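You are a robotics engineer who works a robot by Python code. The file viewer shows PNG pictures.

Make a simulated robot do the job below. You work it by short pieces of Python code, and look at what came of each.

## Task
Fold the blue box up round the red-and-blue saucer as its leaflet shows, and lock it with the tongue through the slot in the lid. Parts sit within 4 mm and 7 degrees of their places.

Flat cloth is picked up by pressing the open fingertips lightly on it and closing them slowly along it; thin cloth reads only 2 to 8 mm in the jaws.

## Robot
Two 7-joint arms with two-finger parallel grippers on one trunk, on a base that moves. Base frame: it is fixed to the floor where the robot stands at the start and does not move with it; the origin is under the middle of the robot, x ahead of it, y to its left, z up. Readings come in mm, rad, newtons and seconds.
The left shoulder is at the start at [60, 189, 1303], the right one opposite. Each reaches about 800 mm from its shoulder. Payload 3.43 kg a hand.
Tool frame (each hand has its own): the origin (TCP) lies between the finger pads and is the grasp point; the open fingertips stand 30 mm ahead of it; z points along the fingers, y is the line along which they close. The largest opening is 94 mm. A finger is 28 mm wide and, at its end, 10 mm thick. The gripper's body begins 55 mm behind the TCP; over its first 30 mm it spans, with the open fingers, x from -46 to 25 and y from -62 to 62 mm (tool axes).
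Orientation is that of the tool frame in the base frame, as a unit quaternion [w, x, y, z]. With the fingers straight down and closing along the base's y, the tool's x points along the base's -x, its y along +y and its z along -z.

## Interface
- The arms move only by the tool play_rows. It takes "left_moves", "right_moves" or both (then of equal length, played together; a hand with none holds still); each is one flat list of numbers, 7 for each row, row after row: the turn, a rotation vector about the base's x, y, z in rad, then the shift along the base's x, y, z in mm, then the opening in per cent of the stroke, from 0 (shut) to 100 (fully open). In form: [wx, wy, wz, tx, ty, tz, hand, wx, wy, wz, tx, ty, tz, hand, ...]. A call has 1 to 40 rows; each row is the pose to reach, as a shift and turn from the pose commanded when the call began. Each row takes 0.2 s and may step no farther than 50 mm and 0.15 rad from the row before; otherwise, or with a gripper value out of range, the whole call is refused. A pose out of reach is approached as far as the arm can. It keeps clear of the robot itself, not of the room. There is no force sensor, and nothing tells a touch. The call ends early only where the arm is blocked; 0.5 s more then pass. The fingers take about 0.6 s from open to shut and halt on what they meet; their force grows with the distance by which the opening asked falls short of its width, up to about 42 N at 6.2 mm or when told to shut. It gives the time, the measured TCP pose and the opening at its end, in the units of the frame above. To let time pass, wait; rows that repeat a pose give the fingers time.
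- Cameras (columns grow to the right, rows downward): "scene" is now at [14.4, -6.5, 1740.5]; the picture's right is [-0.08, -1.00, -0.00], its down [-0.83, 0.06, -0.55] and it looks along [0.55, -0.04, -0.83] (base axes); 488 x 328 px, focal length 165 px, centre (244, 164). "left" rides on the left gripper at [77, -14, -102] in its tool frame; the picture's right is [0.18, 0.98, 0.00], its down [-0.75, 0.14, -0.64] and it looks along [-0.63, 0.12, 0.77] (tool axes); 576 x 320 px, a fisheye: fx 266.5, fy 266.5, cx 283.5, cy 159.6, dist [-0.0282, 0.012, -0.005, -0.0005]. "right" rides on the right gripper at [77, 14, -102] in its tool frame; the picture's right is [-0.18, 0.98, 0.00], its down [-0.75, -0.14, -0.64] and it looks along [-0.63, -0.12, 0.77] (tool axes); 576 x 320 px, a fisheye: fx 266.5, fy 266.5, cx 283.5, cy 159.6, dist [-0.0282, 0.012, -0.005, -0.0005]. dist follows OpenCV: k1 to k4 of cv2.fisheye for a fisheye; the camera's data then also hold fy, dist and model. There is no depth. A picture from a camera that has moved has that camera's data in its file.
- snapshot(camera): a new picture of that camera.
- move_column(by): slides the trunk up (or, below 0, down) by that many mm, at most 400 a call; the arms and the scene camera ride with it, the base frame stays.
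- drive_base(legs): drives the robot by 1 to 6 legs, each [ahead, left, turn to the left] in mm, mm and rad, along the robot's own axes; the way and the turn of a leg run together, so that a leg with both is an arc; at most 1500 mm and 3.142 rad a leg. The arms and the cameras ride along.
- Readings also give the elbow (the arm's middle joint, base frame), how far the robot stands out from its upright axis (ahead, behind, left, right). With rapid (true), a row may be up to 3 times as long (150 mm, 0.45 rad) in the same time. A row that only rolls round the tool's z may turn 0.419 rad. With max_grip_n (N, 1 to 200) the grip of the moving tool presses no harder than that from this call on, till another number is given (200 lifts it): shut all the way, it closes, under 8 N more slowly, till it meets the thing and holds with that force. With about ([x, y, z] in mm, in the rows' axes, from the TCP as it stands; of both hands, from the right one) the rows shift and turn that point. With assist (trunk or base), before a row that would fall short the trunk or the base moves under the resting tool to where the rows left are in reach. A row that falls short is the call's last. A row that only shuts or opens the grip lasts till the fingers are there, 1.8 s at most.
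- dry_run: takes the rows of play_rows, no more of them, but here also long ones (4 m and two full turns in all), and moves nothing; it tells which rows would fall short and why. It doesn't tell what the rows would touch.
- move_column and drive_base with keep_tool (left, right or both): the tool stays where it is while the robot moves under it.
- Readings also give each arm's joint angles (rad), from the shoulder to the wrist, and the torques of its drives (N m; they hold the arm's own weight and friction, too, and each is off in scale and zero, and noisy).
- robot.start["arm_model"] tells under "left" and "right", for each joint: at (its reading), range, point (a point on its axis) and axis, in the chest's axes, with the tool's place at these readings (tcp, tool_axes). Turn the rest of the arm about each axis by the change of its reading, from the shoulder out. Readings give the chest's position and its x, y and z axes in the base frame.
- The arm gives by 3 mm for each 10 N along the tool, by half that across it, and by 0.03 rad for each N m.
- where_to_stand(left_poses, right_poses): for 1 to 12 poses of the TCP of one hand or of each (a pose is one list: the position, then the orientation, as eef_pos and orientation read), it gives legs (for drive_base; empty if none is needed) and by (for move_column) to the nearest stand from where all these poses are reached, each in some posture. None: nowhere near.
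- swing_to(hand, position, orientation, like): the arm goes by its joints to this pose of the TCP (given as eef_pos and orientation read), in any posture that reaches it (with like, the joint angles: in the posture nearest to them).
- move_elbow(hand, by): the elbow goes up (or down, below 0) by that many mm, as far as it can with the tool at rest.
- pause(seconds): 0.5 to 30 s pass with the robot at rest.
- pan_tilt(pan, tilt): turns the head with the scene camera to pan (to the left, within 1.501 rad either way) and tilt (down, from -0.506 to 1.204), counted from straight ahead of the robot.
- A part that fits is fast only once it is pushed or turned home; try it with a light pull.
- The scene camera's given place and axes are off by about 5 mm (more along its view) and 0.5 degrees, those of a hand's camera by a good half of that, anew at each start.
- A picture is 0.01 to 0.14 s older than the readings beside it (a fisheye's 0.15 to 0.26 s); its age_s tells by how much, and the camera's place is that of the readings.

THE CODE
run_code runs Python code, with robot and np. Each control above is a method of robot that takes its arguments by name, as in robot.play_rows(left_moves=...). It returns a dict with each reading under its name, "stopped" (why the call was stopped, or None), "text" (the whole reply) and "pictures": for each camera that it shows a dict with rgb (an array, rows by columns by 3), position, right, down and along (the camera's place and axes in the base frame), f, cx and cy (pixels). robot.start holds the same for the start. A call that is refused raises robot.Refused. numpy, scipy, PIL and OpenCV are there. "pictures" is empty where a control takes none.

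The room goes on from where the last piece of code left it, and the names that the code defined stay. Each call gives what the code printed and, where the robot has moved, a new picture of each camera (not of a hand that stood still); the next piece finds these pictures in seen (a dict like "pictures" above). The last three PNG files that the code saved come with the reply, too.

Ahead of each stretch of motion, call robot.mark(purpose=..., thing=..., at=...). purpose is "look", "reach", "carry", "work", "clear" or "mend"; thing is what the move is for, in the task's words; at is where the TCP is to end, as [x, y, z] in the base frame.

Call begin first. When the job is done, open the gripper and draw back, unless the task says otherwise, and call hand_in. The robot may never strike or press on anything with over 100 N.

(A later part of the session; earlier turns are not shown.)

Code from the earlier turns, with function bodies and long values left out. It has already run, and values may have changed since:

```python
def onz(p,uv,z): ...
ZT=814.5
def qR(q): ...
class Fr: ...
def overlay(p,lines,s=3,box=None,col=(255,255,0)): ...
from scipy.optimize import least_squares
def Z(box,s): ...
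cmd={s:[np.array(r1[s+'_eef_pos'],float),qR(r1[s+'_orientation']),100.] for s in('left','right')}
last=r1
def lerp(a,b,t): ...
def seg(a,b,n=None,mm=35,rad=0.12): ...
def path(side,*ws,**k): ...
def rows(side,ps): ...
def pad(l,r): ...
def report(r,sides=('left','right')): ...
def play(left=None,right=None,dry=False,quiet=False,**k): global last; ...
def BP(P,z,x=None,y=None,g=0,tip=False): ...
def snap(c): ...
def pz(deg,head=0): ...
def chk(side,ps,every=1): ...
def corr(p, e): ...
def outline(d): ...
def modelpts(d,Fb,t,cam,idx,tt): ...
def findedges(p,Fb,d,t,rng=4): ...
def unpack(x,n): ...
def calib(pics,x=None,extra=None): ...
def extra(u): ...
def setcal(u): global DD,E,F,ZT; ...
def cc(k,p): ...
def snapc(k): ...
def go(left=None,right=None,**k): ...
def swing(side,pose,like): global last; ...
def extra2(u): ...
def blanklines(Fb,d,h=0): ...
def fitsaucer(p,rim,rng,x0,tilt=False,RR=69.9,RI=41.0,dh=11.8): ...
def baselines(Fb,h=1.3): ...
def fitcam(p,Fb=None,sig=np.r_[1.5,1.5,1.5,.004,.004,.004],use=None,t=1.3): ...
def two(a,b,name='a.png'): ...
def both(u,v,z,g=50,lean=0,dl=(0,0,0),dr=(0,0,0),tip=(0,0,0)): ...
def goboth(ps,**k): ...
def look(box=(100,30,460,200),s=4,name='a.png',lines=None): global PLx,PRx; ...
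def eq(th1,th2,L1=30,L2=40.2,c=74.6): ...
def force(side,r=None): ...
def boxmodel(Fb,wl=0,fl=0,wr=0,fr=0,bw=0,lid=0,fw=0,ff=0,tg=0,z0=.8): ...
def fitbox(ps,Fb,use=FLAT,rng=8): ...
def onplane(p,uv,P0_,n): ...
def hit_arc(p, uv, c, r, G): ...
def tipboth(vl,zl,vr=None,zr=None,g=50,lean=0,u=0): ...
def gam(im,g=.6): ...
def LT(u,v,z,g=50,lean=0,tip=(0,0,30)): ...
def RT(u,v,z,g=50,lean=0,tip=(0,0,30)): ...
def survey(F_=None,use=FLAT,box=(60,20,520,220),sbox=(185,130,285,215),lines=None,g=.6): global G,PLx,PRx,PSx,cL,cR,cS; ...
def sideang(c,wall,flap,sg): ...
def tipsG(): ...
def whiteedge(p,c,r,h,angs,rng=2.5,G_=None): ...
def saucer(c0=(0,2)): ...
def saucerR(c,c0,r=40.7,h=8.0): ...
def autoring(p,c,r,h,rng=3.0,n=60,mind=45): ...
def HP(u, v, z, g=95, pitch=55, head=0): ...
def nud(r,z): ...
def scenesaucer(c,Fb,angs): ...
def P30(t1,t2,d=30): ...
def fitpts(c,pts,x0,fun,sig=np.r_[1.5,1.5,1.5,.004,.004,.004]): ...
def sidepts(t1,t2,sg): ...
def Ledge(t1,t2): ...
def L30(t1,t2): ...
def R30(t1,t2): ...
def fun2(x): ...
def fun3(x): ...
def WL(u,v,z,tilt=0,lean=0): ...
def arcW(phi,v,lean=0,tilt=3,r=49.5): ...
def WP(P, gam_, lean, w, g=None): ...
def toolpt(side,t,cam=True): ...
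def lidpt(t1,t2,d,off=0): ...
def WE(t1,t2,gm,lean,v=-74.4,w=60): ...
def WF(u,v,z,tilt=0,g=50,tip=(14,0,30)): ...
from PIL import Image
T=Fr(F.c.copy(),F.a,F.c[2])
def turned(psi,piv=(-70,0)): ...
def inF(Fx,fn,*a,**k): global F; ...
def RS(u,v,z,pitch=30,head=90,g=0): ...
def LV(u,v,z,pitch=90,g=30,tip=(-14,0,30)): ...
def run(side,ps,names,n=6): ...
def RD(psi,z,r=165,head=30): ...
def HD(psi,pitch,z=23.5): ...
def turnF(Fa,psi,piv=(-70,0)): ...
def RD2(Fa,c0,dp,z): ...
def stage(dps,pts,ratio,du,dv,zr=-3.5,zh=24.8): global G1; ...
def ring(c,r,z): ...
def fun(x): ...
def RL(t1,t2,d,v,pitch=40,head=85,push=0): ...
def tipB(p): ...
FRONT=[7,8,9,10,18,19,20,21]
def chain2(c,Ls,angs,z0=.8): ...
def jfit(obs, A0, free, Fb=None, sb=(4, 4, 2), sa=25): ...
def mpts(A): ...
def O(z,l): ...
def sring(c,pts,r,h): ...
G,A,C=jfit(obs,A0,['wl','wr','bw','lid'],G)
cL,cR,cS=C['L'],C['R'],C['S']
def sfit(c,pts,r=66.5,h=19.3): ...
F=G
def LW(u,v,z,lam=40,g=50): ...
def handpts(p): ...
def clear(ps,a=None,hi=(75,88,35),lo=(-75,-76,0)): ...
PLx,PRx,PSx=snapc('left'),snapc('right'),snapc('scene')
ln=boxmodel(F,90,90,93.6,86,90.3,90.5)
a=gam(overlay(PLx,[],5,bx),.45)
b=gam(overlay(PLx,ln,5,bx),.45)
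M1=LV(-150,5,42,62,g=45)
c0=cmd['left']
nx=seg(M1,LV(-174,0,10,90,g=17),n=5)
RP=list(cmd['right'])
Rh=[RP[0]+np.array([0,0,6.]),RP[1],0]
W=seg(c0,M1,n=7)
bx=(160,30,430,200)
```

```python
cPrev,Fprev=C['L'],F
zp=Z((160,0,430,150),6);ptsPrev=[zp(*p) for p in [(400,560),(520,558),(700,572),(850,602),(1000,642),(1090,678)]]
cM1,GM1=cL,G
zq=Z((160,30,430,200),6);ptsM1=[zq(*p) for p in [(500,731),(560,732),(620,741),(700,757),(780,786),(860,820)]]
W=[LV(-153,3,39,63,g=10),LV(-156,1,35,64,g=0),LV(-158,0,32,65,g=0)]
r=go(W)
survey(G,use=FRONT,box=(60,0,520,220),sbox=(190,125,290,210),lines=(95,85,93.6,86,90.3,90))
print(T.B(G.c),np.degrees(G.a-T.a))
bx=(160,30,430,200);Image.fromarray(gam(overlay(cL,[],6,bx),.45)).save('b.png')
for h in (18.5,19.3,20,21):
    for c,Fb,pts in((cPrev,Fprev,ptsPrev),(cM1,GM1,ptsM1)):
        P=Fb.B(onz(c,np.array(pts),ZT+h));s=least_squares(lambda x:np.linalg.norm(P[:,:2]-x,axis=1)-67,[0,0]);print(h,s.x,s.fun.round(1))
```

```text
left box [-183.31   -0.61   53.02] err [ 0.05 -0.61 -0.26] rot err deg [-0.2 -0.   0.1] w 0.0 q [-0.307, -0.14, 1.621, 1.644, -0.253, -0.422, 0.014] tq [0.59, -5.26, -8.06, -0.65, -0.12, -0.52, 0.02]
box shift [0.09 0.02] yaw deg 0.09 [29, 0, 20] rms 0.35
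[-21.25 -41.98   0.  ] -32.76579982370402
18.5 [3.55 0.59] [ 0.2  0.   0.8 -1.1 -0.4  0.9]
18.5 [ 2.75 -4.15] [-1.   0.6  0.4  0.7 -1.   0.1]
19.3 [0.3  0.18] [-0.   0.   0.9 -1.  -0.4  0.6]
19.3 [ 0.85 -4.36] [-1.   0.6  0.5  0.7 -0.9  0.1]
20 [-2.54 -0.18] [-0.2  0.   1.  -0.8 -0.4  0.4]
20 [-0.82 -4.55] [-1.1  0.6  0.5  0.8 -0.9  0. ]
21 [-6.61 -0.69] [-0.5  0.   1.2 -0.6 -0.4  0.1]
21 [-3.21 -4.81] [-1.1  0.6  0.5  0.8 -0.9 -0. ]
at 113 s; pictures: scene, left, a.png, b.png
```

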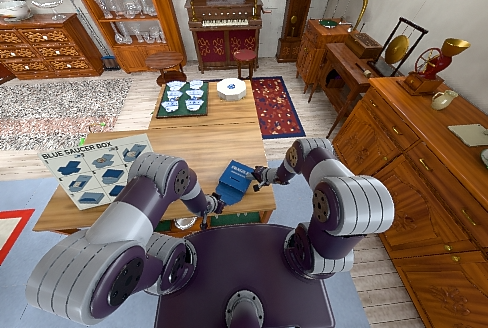

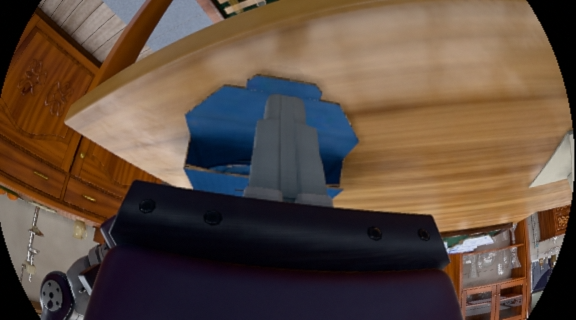

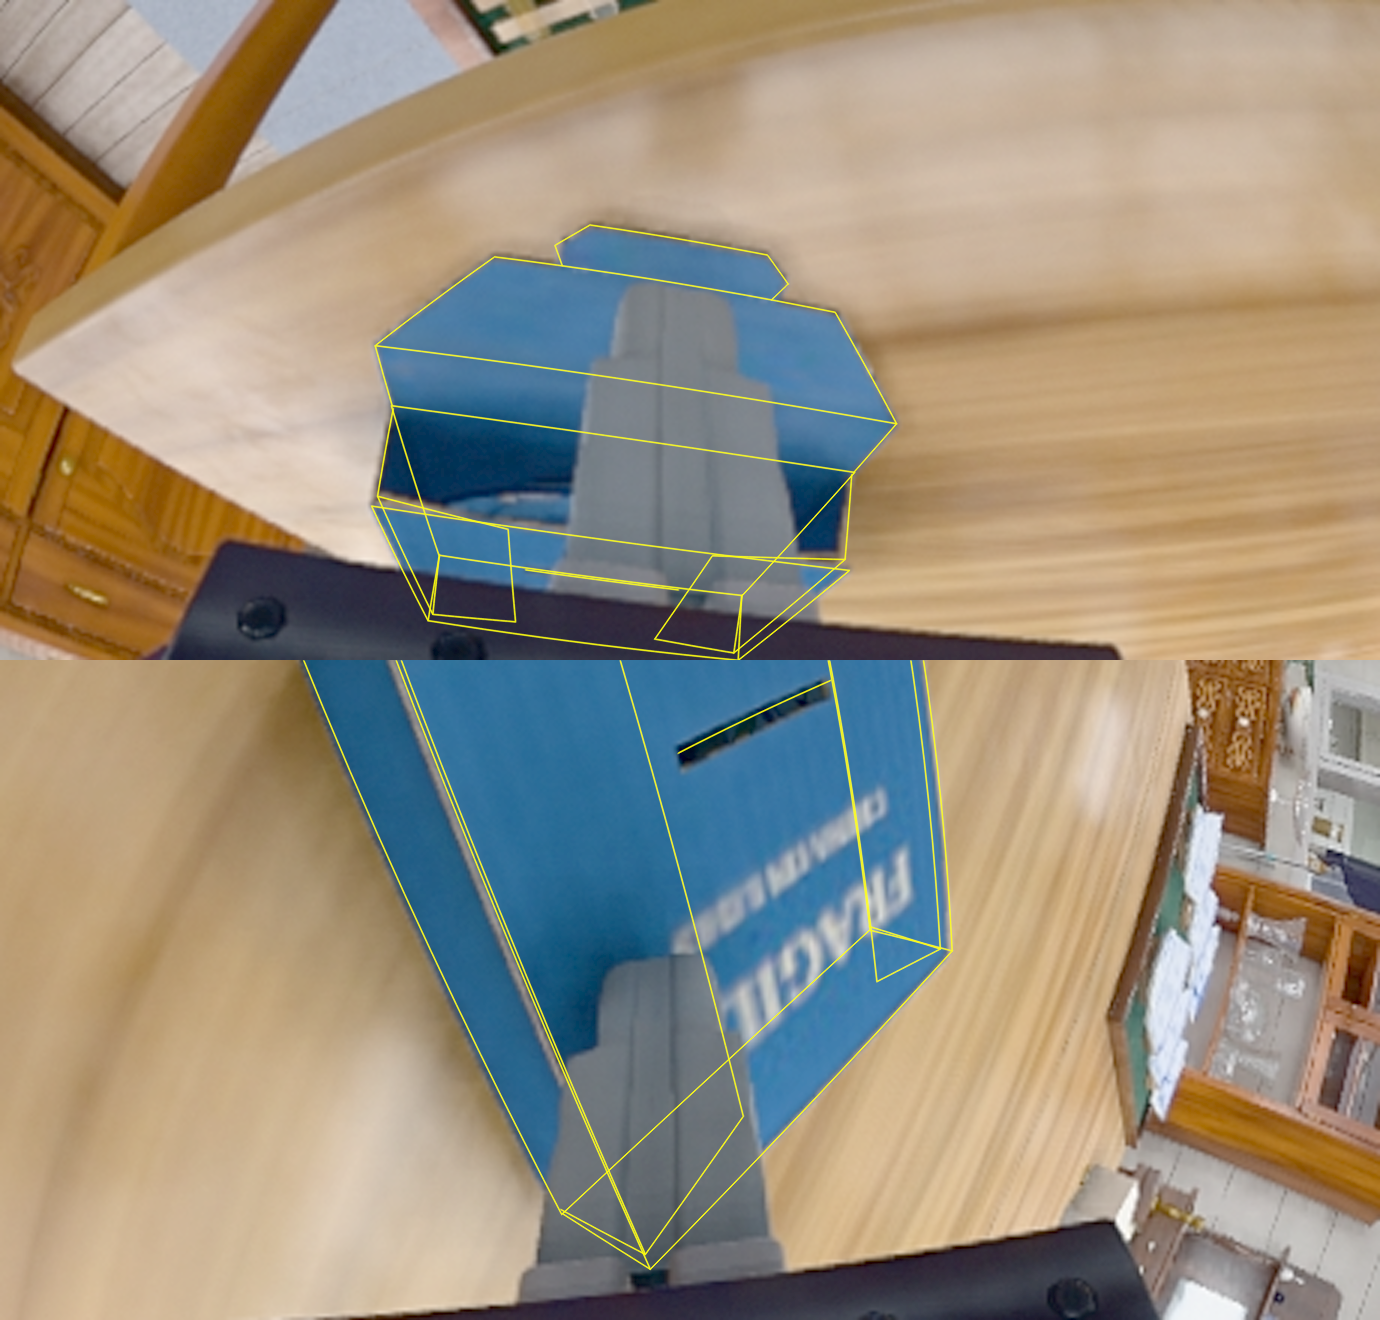

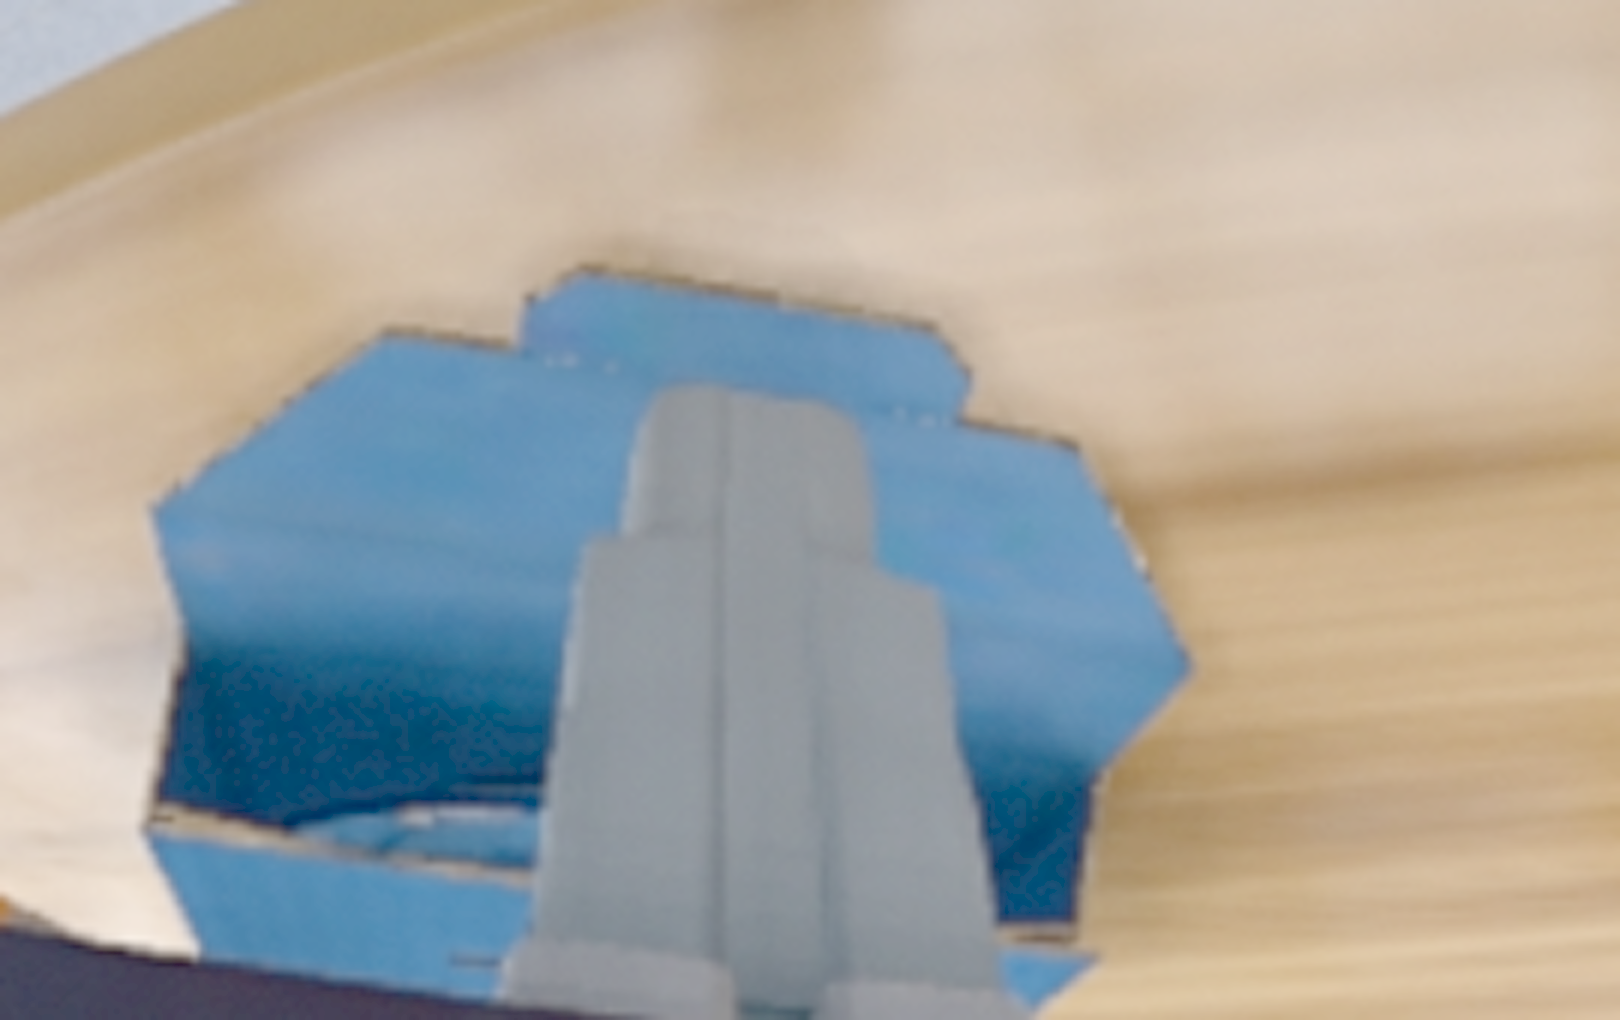

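```python
zl=Z(bx,6);za=Z((60,0,520,220),3)
obs={'L':O(zl,[('r_bn',(183,640)),('r_wn',(155,808)),('l_bn',(1103,772)),('l_wn',(1083,928)),('l_fw1',(1192,665)),('r_fw1',(153,512)),('l_fe',(1076,446)),('r_fe',(385,333)),('r_lid',(143,829)),('l_lid',(1101,953)),(('r_t1','l_t1'),(600,272)),(('r_t1','l_t1'),(920,325))]),
'R':O(lambda x,y:za(x,y-660),[(('r_bn','r_bf'),(303,665)),(('r_bn','r_bf'),(545,1188)),(('r_bw1','r_lid'),(389,665)),(('r_bw1','r_lid'),(562,1082)),('r_slot',(679,759)),('l_slot',(831,688)),('l_bw1',(951,950)),(('l_bw1','r_bw1'),(765,1150))])}
A0=dict(wl=97,fl=83,wr=93,fr=88,bw=90,lid=90,fw=0,ff=0,tg=0)
G_=G;cNow=cL
G,A,C=jfit(obs,A0,['wl','wr','bw','lid'],G)
print(T.B(G.c),np.degrees(G.a-T.a))
ptsN=[zl(*p) for p in [(300,826),(350,815),(410,807),(470,803),(530,805)]]
P1=GM1.B(onz(cM1,np.array(ptsM1),ZT+19.3));P2=G_.B(onz(cNow,np.array(ptsN),ZT+19.3));print(P1.round(1),P2.round(1))
P=np.r_[P1,P2];s=least_squares(lambda x:np.linalg.norm(P[:,:2]-x,axis=1)-67,[0,0]);print(s.x,s.fun.round(1))
rg=lambda c,Fb:[inF(Fb,ring,c,67,19.3)]
a=[gam(overlay(cM1,rg(c,GM1),8,(190,130,350,185)),.4) for c in ((0,0),s.x)]+[gam(overlay(cNow,rg(c,G_),8,(190,140,350,195)),.4) for c in ((0,0),s.x)]
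Image.fromarray(np.vstack(a)).save('a.png')
```

```text
shift [ 0.19 -0.44  0.04] +- [1.29 1.06 0.23] {'wl': (97.8, 1.6), 'wr': (93.5, 1.5), 'bw': (90.9, 2.2), 'lid': (89.5, 2.4)} rms 0.79 max 1.9 7
[-21.33 -42.45   0.  ] -32.722734675124535
[[-63.5 -18.8  19.3]
 [-66.6  -9.6  19.3]
 [-66.5  -0.3  19.3]
 [-64.8  12.4  19.3]
 [-57.6  26.4  19.3]
 [-47.7  41.9  19.3]] [[-46.4 -54.5  19.3]
 [-54.6 -45.4  19.3]
 [-61.7 -35.3  19.3]
 [-66.8 -25.7  19.3]
 [-69.3 -16.4  19.3]]
[-0.44 -6.6 ] [-2.8 -0.8 -0.7  0.1 -1.   0.7 -0.6 -0.4  0.6  2.   2.6]
at 113 s; pictures: a.png
```

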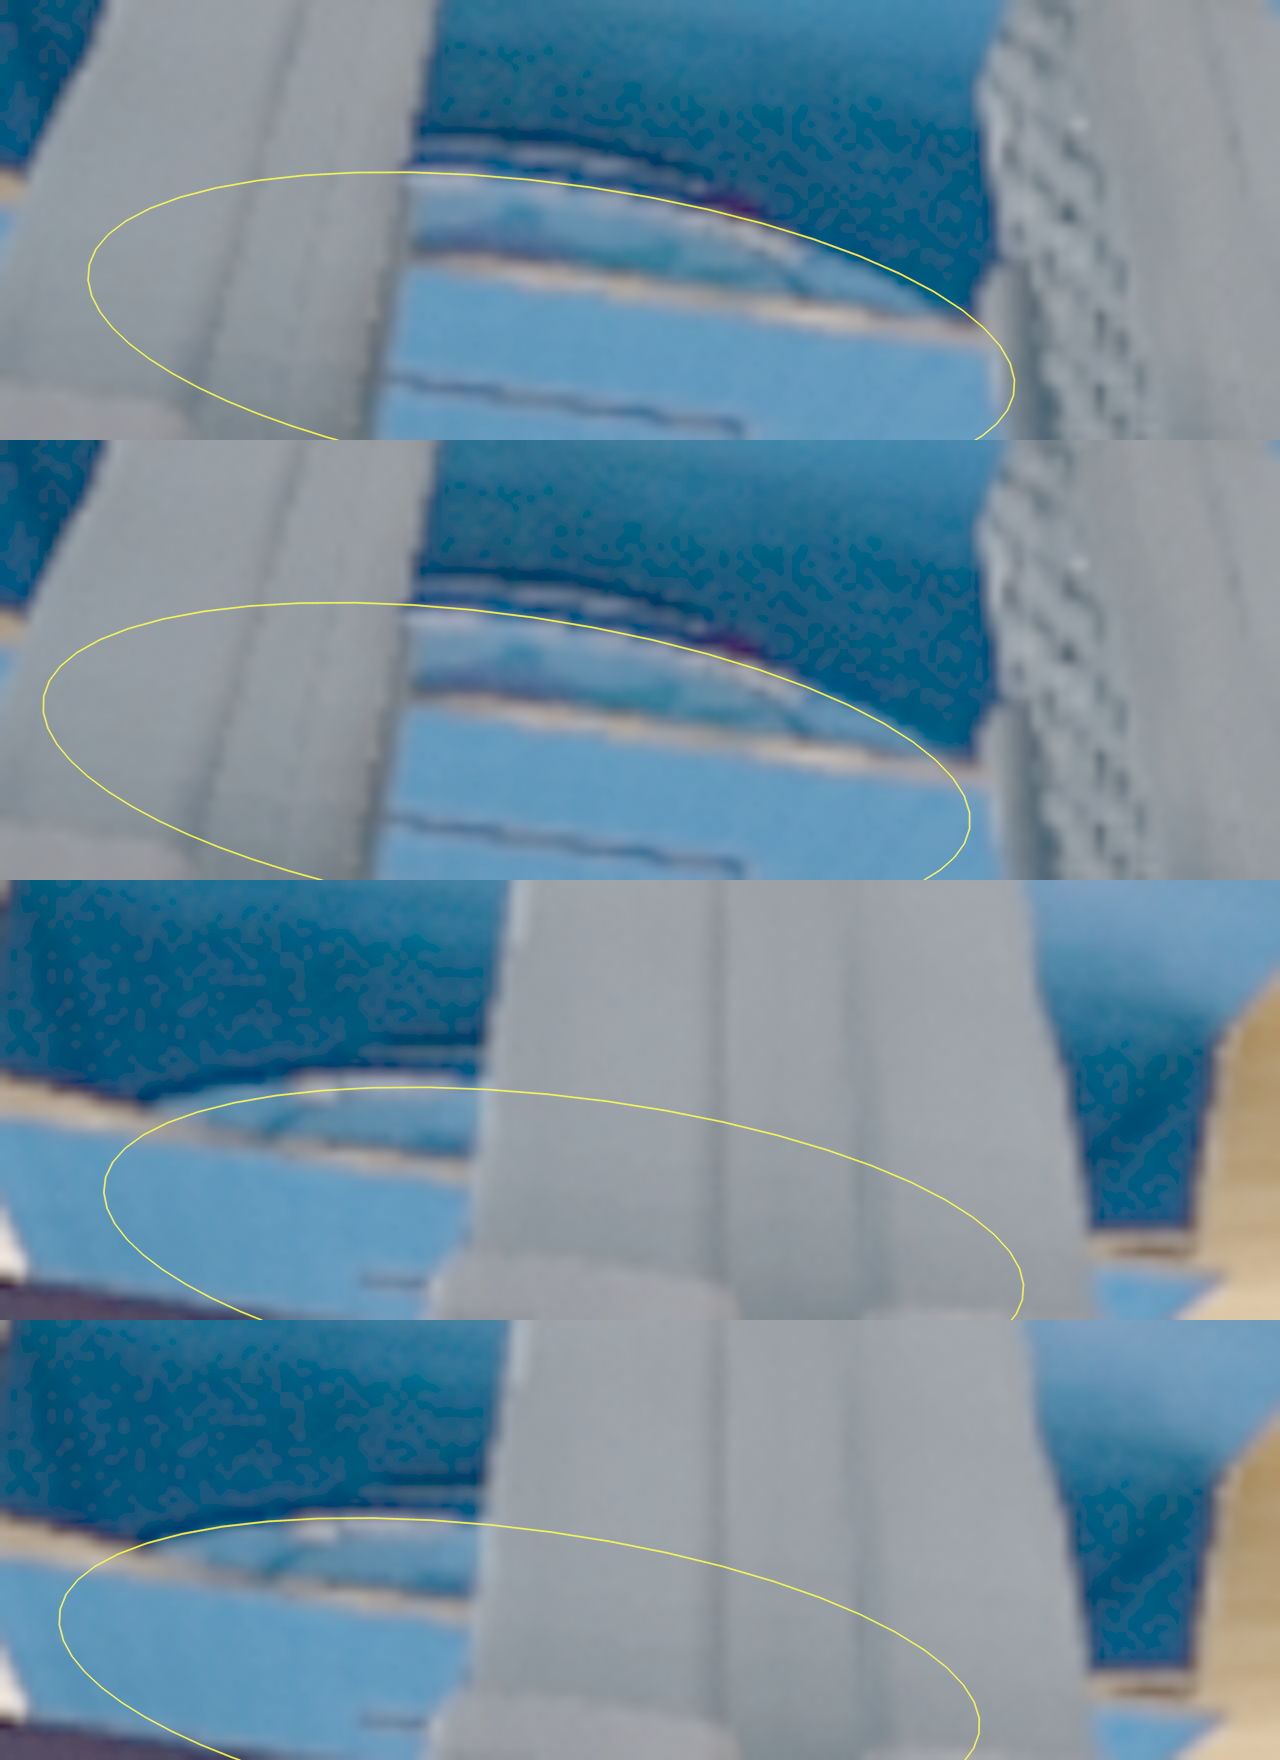

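```python
for h in (17,17.7,18.5):
    print(h,'prev',Fprev.B(onz(cPrev,np.array([zp(925,610),zp(1005,630),zp(458,549),zp(560,551)]),ZT+h)).round(1).tolist(),
      'M1',GM1.B(onz(cM1,np.array([Z((190,130,350,185),8)(705,198),Z((190,130,350,185),8)(765,213)]),ZT+h)).round(1).tolist())
Image.fromarray(np.vstack([gam(overlay(cPrev,[],10,(200,75,360,130)),.4),gam(overlay(cM1,[],10,(190,135,350,180)),.4),gam(overlay(cNow,[],10,(190,145,350,195)),.4)])).save('a.png')
```

```text
17 prev [[-57.8, 22.6, 17.0], [-55.1, 34.0, 17.0], [-50.5, -36.9, 17.0], [-57.3, -23.7, 17.0]] M1 [[-63.2, 13.7, 17.0], [-61.4, 21.2, 17.0]]
17.7 prev [[-60.8, 21.9, 17.7], [-58.1, 33.2, 17.7], [-53.6, -36.6, 17.7], [-60.3, -23.6, 17.7]] M1 [[-64.9, 13.6, 17.7], [-63.0, 21.0, 17.7]]
18.5 prev [[-64.2, 21.2, 18.5], [-61.5, 32.2, 18.5], [-57.1, -36.3, 18.5], [-63.7, -23.5, 18.5]] M1 [[-66.8, 13.4, 18.5], [-64.9, 20.7, 18.5]]
at 113 s; pictures: a.png
```

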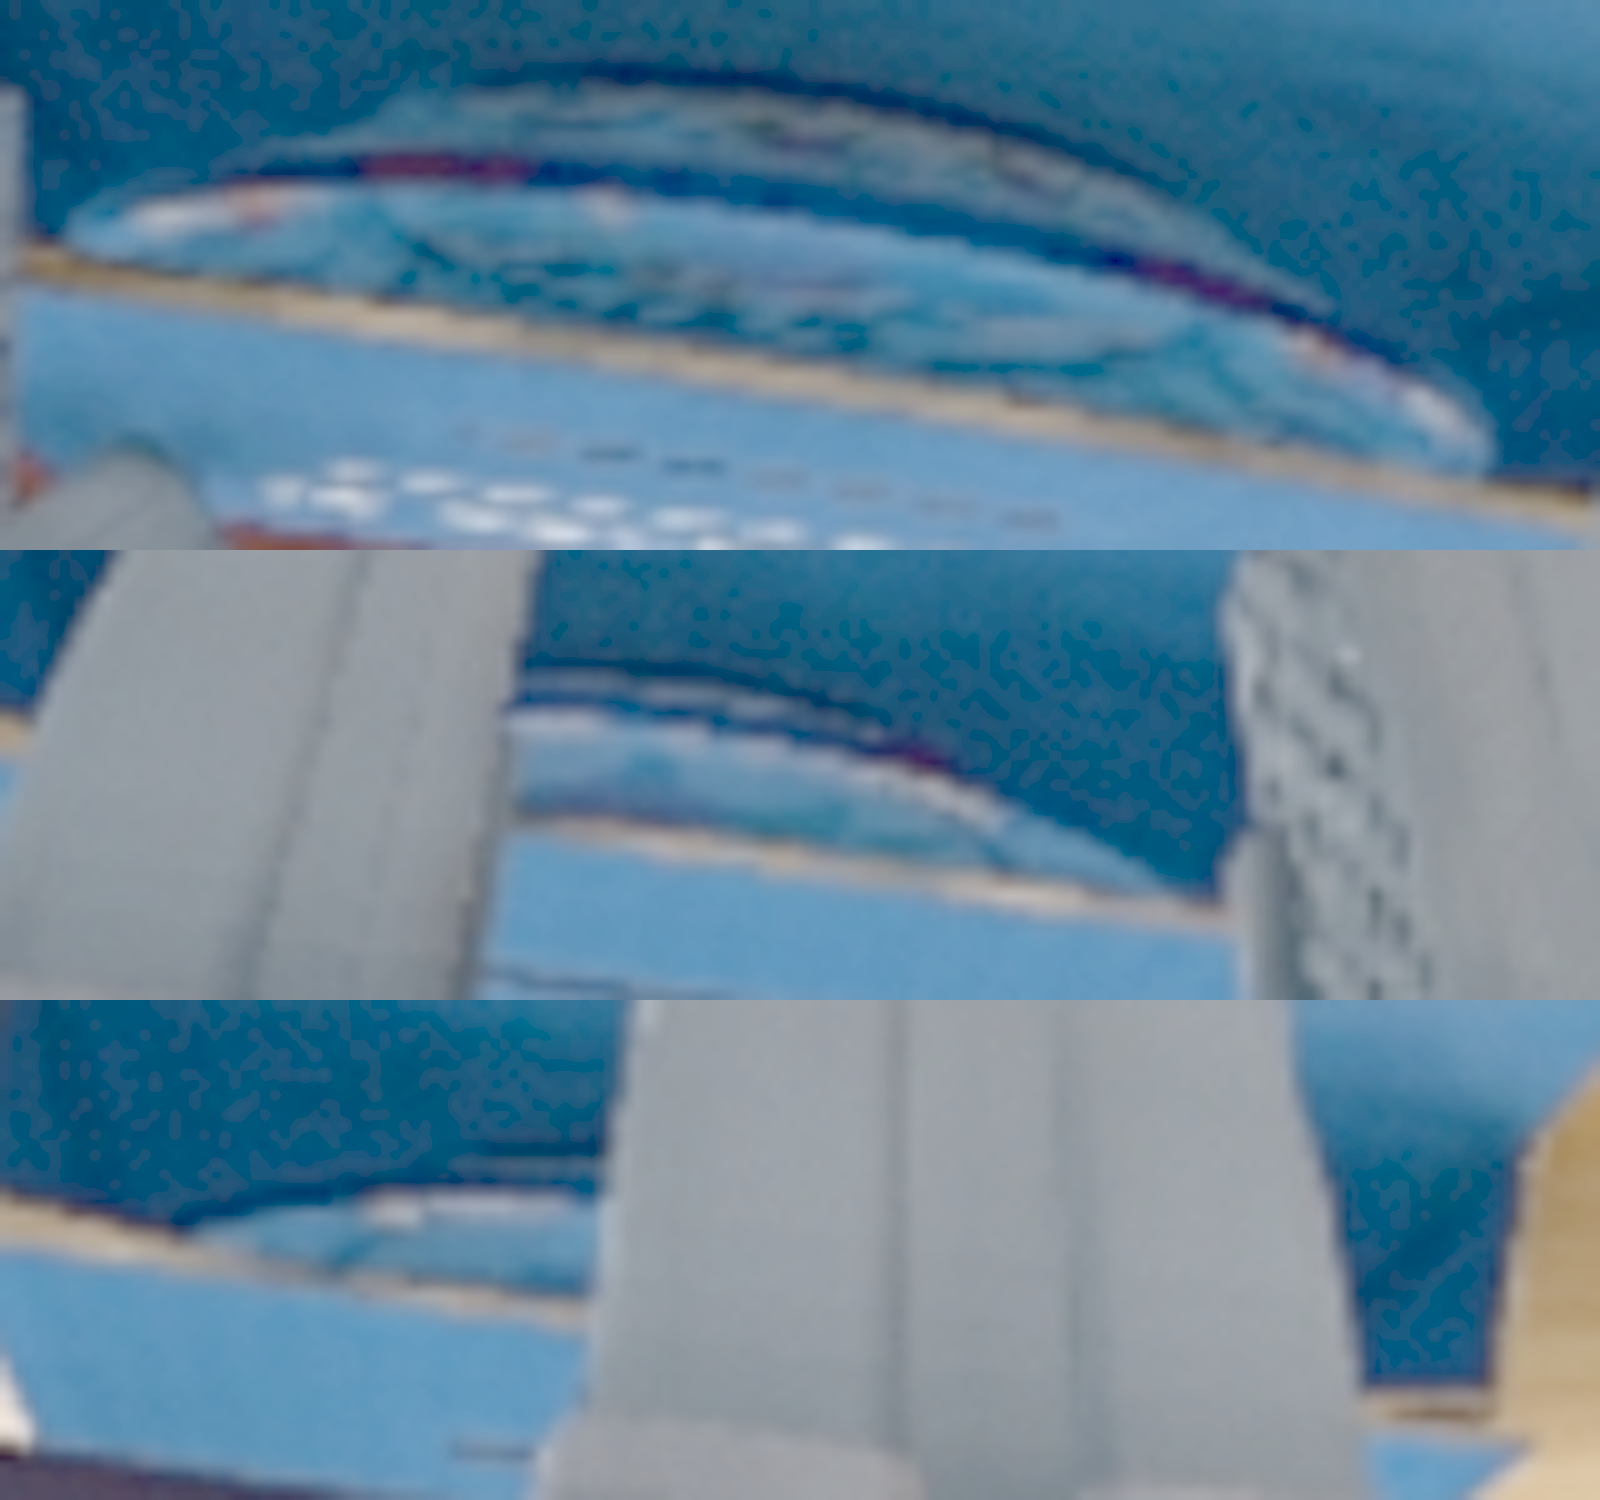

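```python
from scipy.ndimage import map_coordinates,gaussian_filter1d
def lum(c): return c['rgb'].astype(float)@np.array([.3,.5,.2])
def trace(c,guide,rng=2.2,kind='rise',step=1.):
    g=np.array(guide,float);xs=np.arange(g[0,0],g[-1,0],step);ys=np.interp(xs,g[:,0],g[:,1]);I=lum(c) if kind=='rise' else c['rgb'][...,0].astype(float);o=[]
    for x,y in zip(xs,ys):
        t=np.arange(-rng-1,rng+1.01,.1);p=map_coordinates(I,[y+t,np.full(len(t),x)],order=3,prefilter=True)
        d=np.gradient(np.log(p+8)) if kind=='rise' else p
        d[np.abs(t)>rng]=-1e9;o.append((x,y+t[np.argmax(d)]))
    return np.array(o)
z1=Z((200,75,360,130),10);z2=lambda x,y:Z((190,135,350,180),10)(x,y-550);z3=lambda x,y:Z((190,145,350,195),10)(x,y-1000)
V=[(cPrev,Fprev,[z1(*p) for p in [(130,200),(250,187),(400,184),(600,190),(800,213),(1000,253),(1200,305),(1350,355),(1430,395)]],[z1(*p) for p in [(300,315),(800,383),(1300,463)]]),
(cM1,GM1,[z2(*p) for p in [(530,708),(640,715),(760,733),(880,763),(1000,805),(1100,850),(1150,875)]],[z2(*p) for p in [(540,826),(850,868),(1150,908)]]),
(cNow,G_,[z3(*p) for p in [(215,1222),(300,1205),(400,1194),(500,1190),(590,1192)]],[z3(*p) for p in [(380,1288),(480,1302),(570,1313)]])]
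RES=[]
for c,Fb,gr,gl in V:
    e=trace(c,gr,1.5);l=trace(c,gl,1.5,'peak')
    Lp=Fb.B(onz(c,l,ZT+33.3));P=Fb.B(onz(c,e,ZT+19.3));RES.append((c,Fb,e,l))
    s=least_squares(lambda x:np.linalg.norm(P[:,:2]-x,axis=1)-67,[0,0],loss='soft_l1',f_scale=.5)
    print('lid u',Lp[:,0].mean().round(2),'slope',np.polyfit(Lp[:,1],Lp[:,0],1).round(3),'v rng',P[[0,-1],1].round(0),'centre',s.x,np.std(s.fun).round(2),'cam',Fb.B(c['position']).round(1))
for r_ in (65.5,67,68.3):
  for lu in (-71,-72):
    PP=[]
    for c,Fb,e,l in RES[1:]:
        dz=least_squares(lambda d:Fb.B(onz(c,l,ZT+33.3+d[0]))[:,0].mean()-lu,[0.]).x[0];PP.append(Fb.B(onz(c,e,ZT+19.3+dz)))
    P=np.concatenate(PP);s=least_squares(lambda x:np.linalg.norm(P[:,:2]-x,axis=1)-r_,[0,0],loss='soft_l1',f_scale=.5);print(r_,lu,s.x,np.std(s.fun).round(2))
```

```text
lid u -77.07 slope [  0.01 -77.03] v rng [-57.  50.] centre [1.15 0.29] 0.88 cam [-251.4  -18.9   62.6]
lid u -73.2 slope [ -0.   -73.15] v rng [-19.  42.] centre [-0.72 -4.64] 0.71 cam [-292.2  -10.4  113.5]
lid u -74.32 slope [ -0.02 -74.91] v rng [-53. -16.] centre [-2.94 -3.34] 0.6 cam [-295.2  -14.   113.6]
65.5 -71 [-0.72 -4.98] 0.76
65.5 -72 [-1.57 -5.  ] 0.75
67 -71 [ 0.93 -4.93] 0.73
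67 -72 [ 0.08 -4.96] 0.73
68.3 -71 [ 2.35 -4.91] 0.73
68.3 -72 [ 1.5  -4.93] 0.73
at 113 s; pictures: none, as the robot has not moved
```

```python
F=G
tg_=HP(-108,-2,29,100,40);W=seg(cmd['left'],tg_,n=5)
for w,g_ in zip(W,(40,80,100,100,100)): w[2]=g_
clear(W,hi=(75,76,38))
robot.mark(purpose='mend',thing='left side wall and saucer, through the open front',at=[float(x) for x in tg_[0]])
r=go(W)
survey(F,use=FRONT,box=(60,0,520,220),sbox=(190,125,290,210),lines=(97,83,93.6,86,90.3,90))
print(T.B(G.c),np.degrees(G.a-T.a))
bx=(160,0,430,150);Image.fromarray(np.vstack([gam(overlay(cL,[],6,bx),.45),gam(overlay(cPrev,[],6,(160,60,430,150)),.45)])).save('b.png')
```

```text
[(68.0, 21.0), (54.0, 22.0), (41.0, 24.0), (29.0, 25.0), (19.0, 27.0)]
left box [-123.66   -3.61   58.12] err [-1.68 -1.61 -0.89] rot err deg [ 0. -0. -0.] w 93.7 q [-0.312, 0.105, 1.679, 1.48, -0.215, -0.991, -0.035] tq [0.64, -6.55, -7.53, -0.72, -0.04, -1.05, -0.05]
box shift [ 1.63 -0.54] yaw deg -0.43 [24, 0, 7] rms 0.4
[-20.25 -43.78   0.  ] -33.15280334458436
at 114 s; pictures: scene, left, a.png, b.png
```

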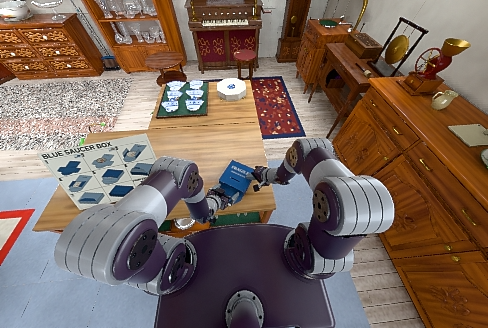

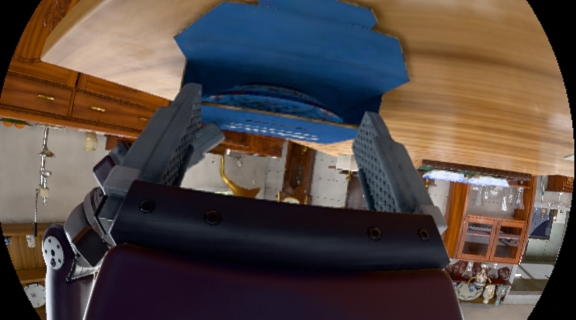

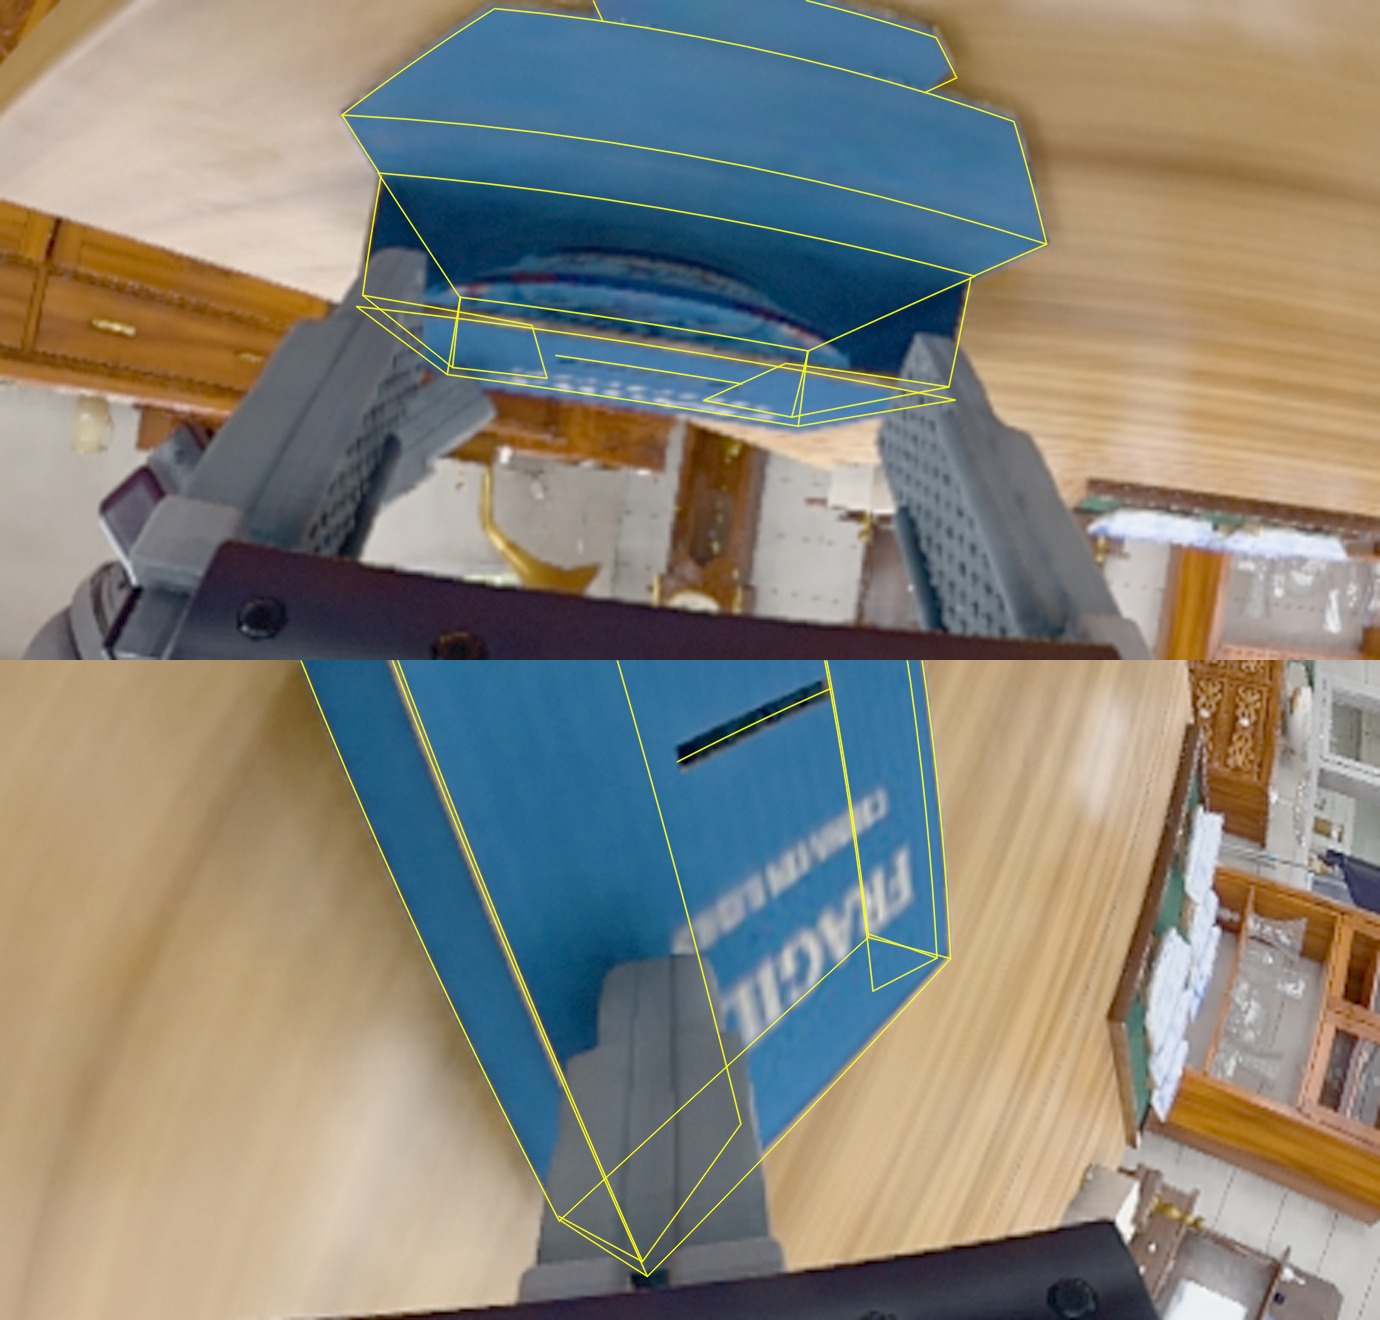

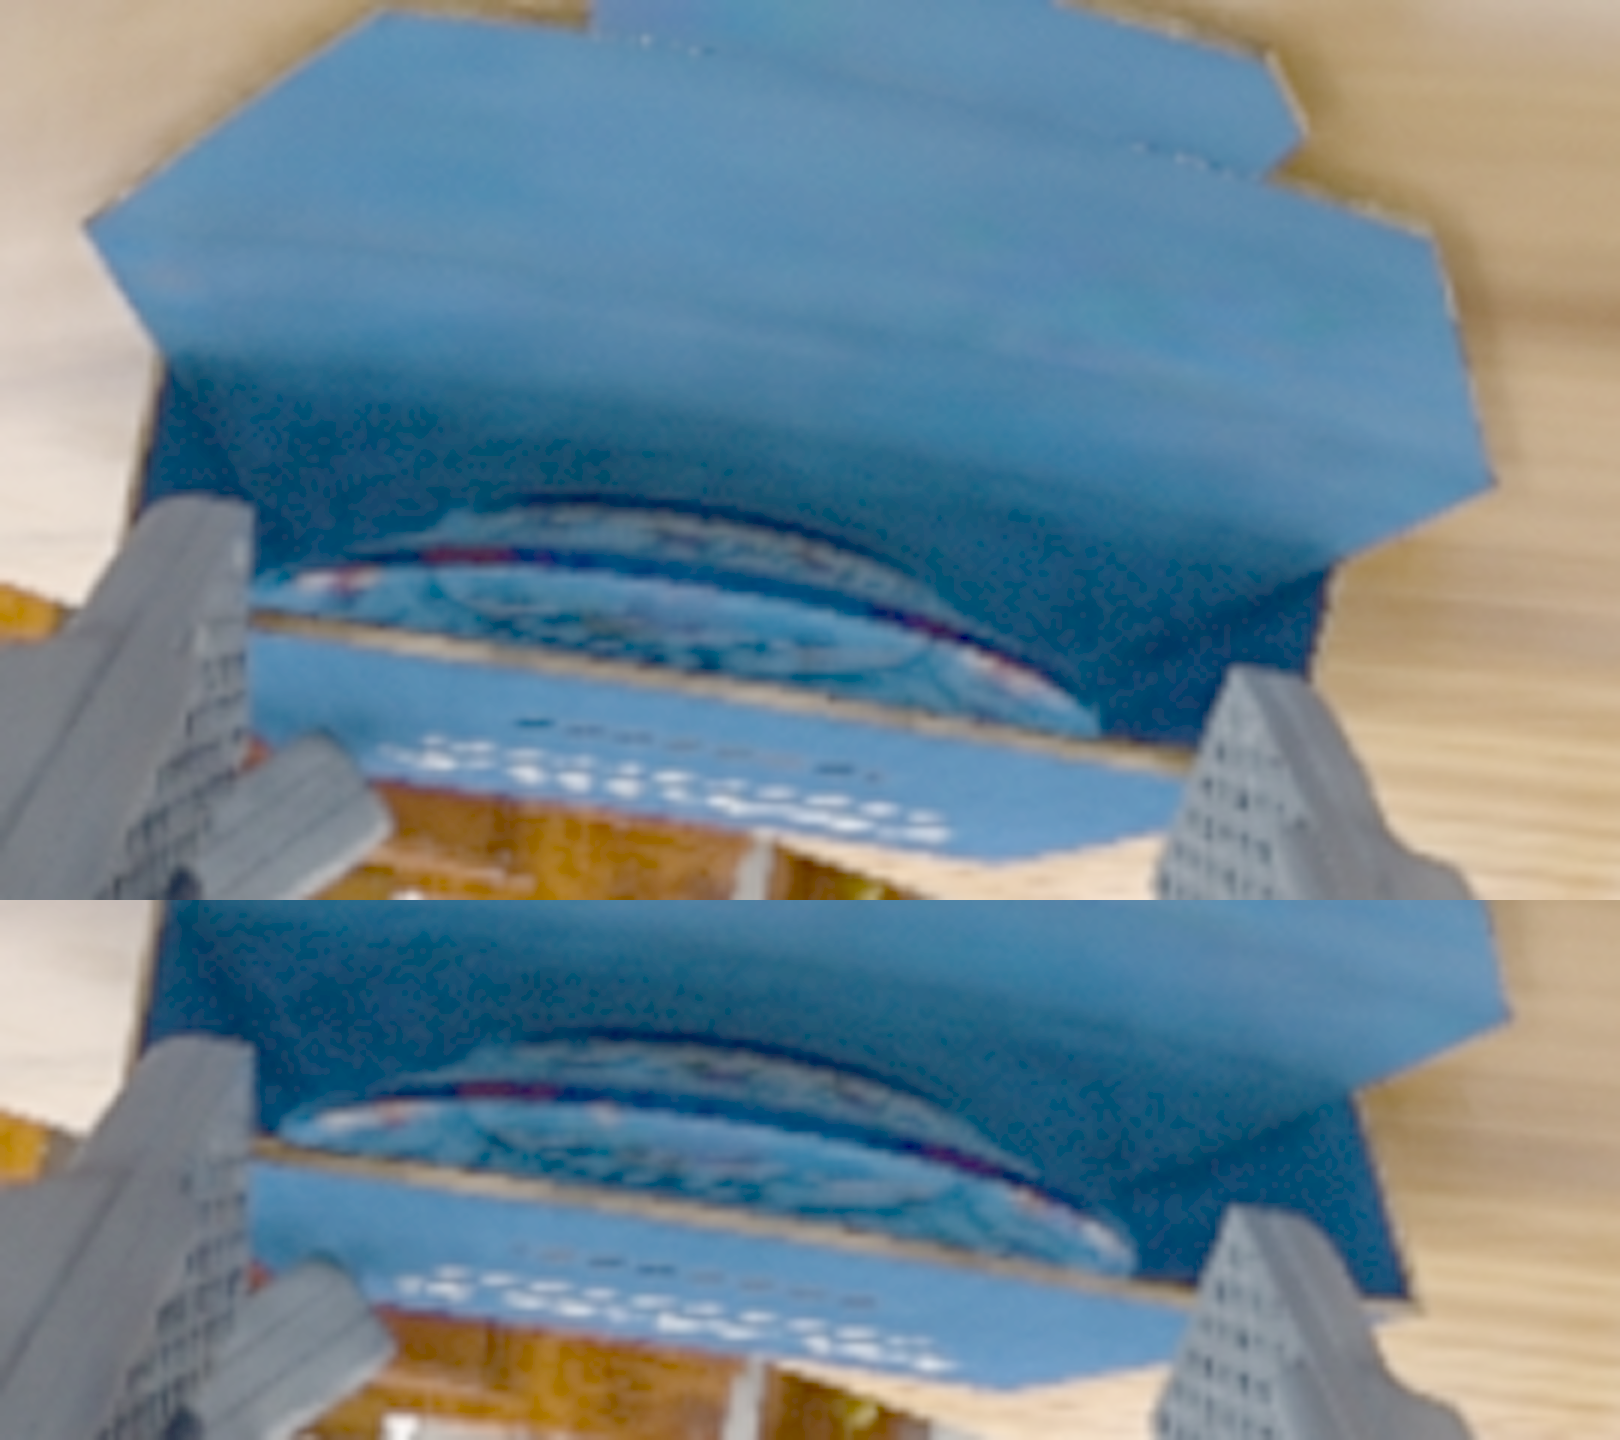

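```python
cP2,FP2=cL,G
F=Fr((F.c+G.c)/2,(F.a+G.a)/2,F.c[2])
W=[HP(-107,25,24,70,40),HP(-105,53,17,45,40),HP(-101,72,9,32,40),HP(-96,78,4,32,40),HP(-90,78,3,32,40),HP(-87,78,3,32,40)]
clear(W,hi=(75,76,38));chk('left',W,5)
robot.mark(purpose='mend',thing='left side wall of the blue box',at=[float(x) for x in HP(-87,88,3,32,40)[0]])
r=go(W)
PLx,PRx,PSx=snapc('left'),snapc('right'),snapc('scene')
def tpt(side,t): return F.B(np.array(last[side+'_eef_pos'])+qR(last[side+'_orientation']).apply(np.array(t,float)))
w=last['left_gripper_width']/2
print('top corner',tpt('left',(-14,-w,30)),'bottom',tpt('left',(14,-w,30)))
ln=boxmodel(F,97.5,83,93.6,86,90.3,90)
bx=(100,40,400,190);two(gam(overlay(PLx,[],5,bx),.45),gam(overlay(PLx,ln,5,bx),.45))
Image.fromarray(gam(overlay(PSx,[],12,(195,145,275,215)),.7)).save('b.png')
```

```text
[(16.0, 24.0), (12.0, 17.0), (8.0, 9.0), (3.0, 4.0), (0.0, 3.0), (0.0, 3.0)]
left 0 0.0 [-0.17, 0.19, 1.62, 1.44, -0.36, -0.97, -0.05]
left 5 0.0 [0.02, 0.37, 1.53, 1.26, -0.57, -0.89, -0.02]
left box [-100.41   77.65   32.92] err [ 0.57 -0.35 -0.09] rot err deg [-0.  0. -0.] w 30.2 q [0.031, 0.387, 1.515, 1.286, -0.565, -0.913, -0.031] tq [0.18, -8.72, -7.14, -0.43, -0.03, -0.93, -0.04]
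top corner [-68.44  62.53  24.36] bottom [-86.44  62.52   2.92]
at 116 s; pictures: scene, left, a.png, b.png
```

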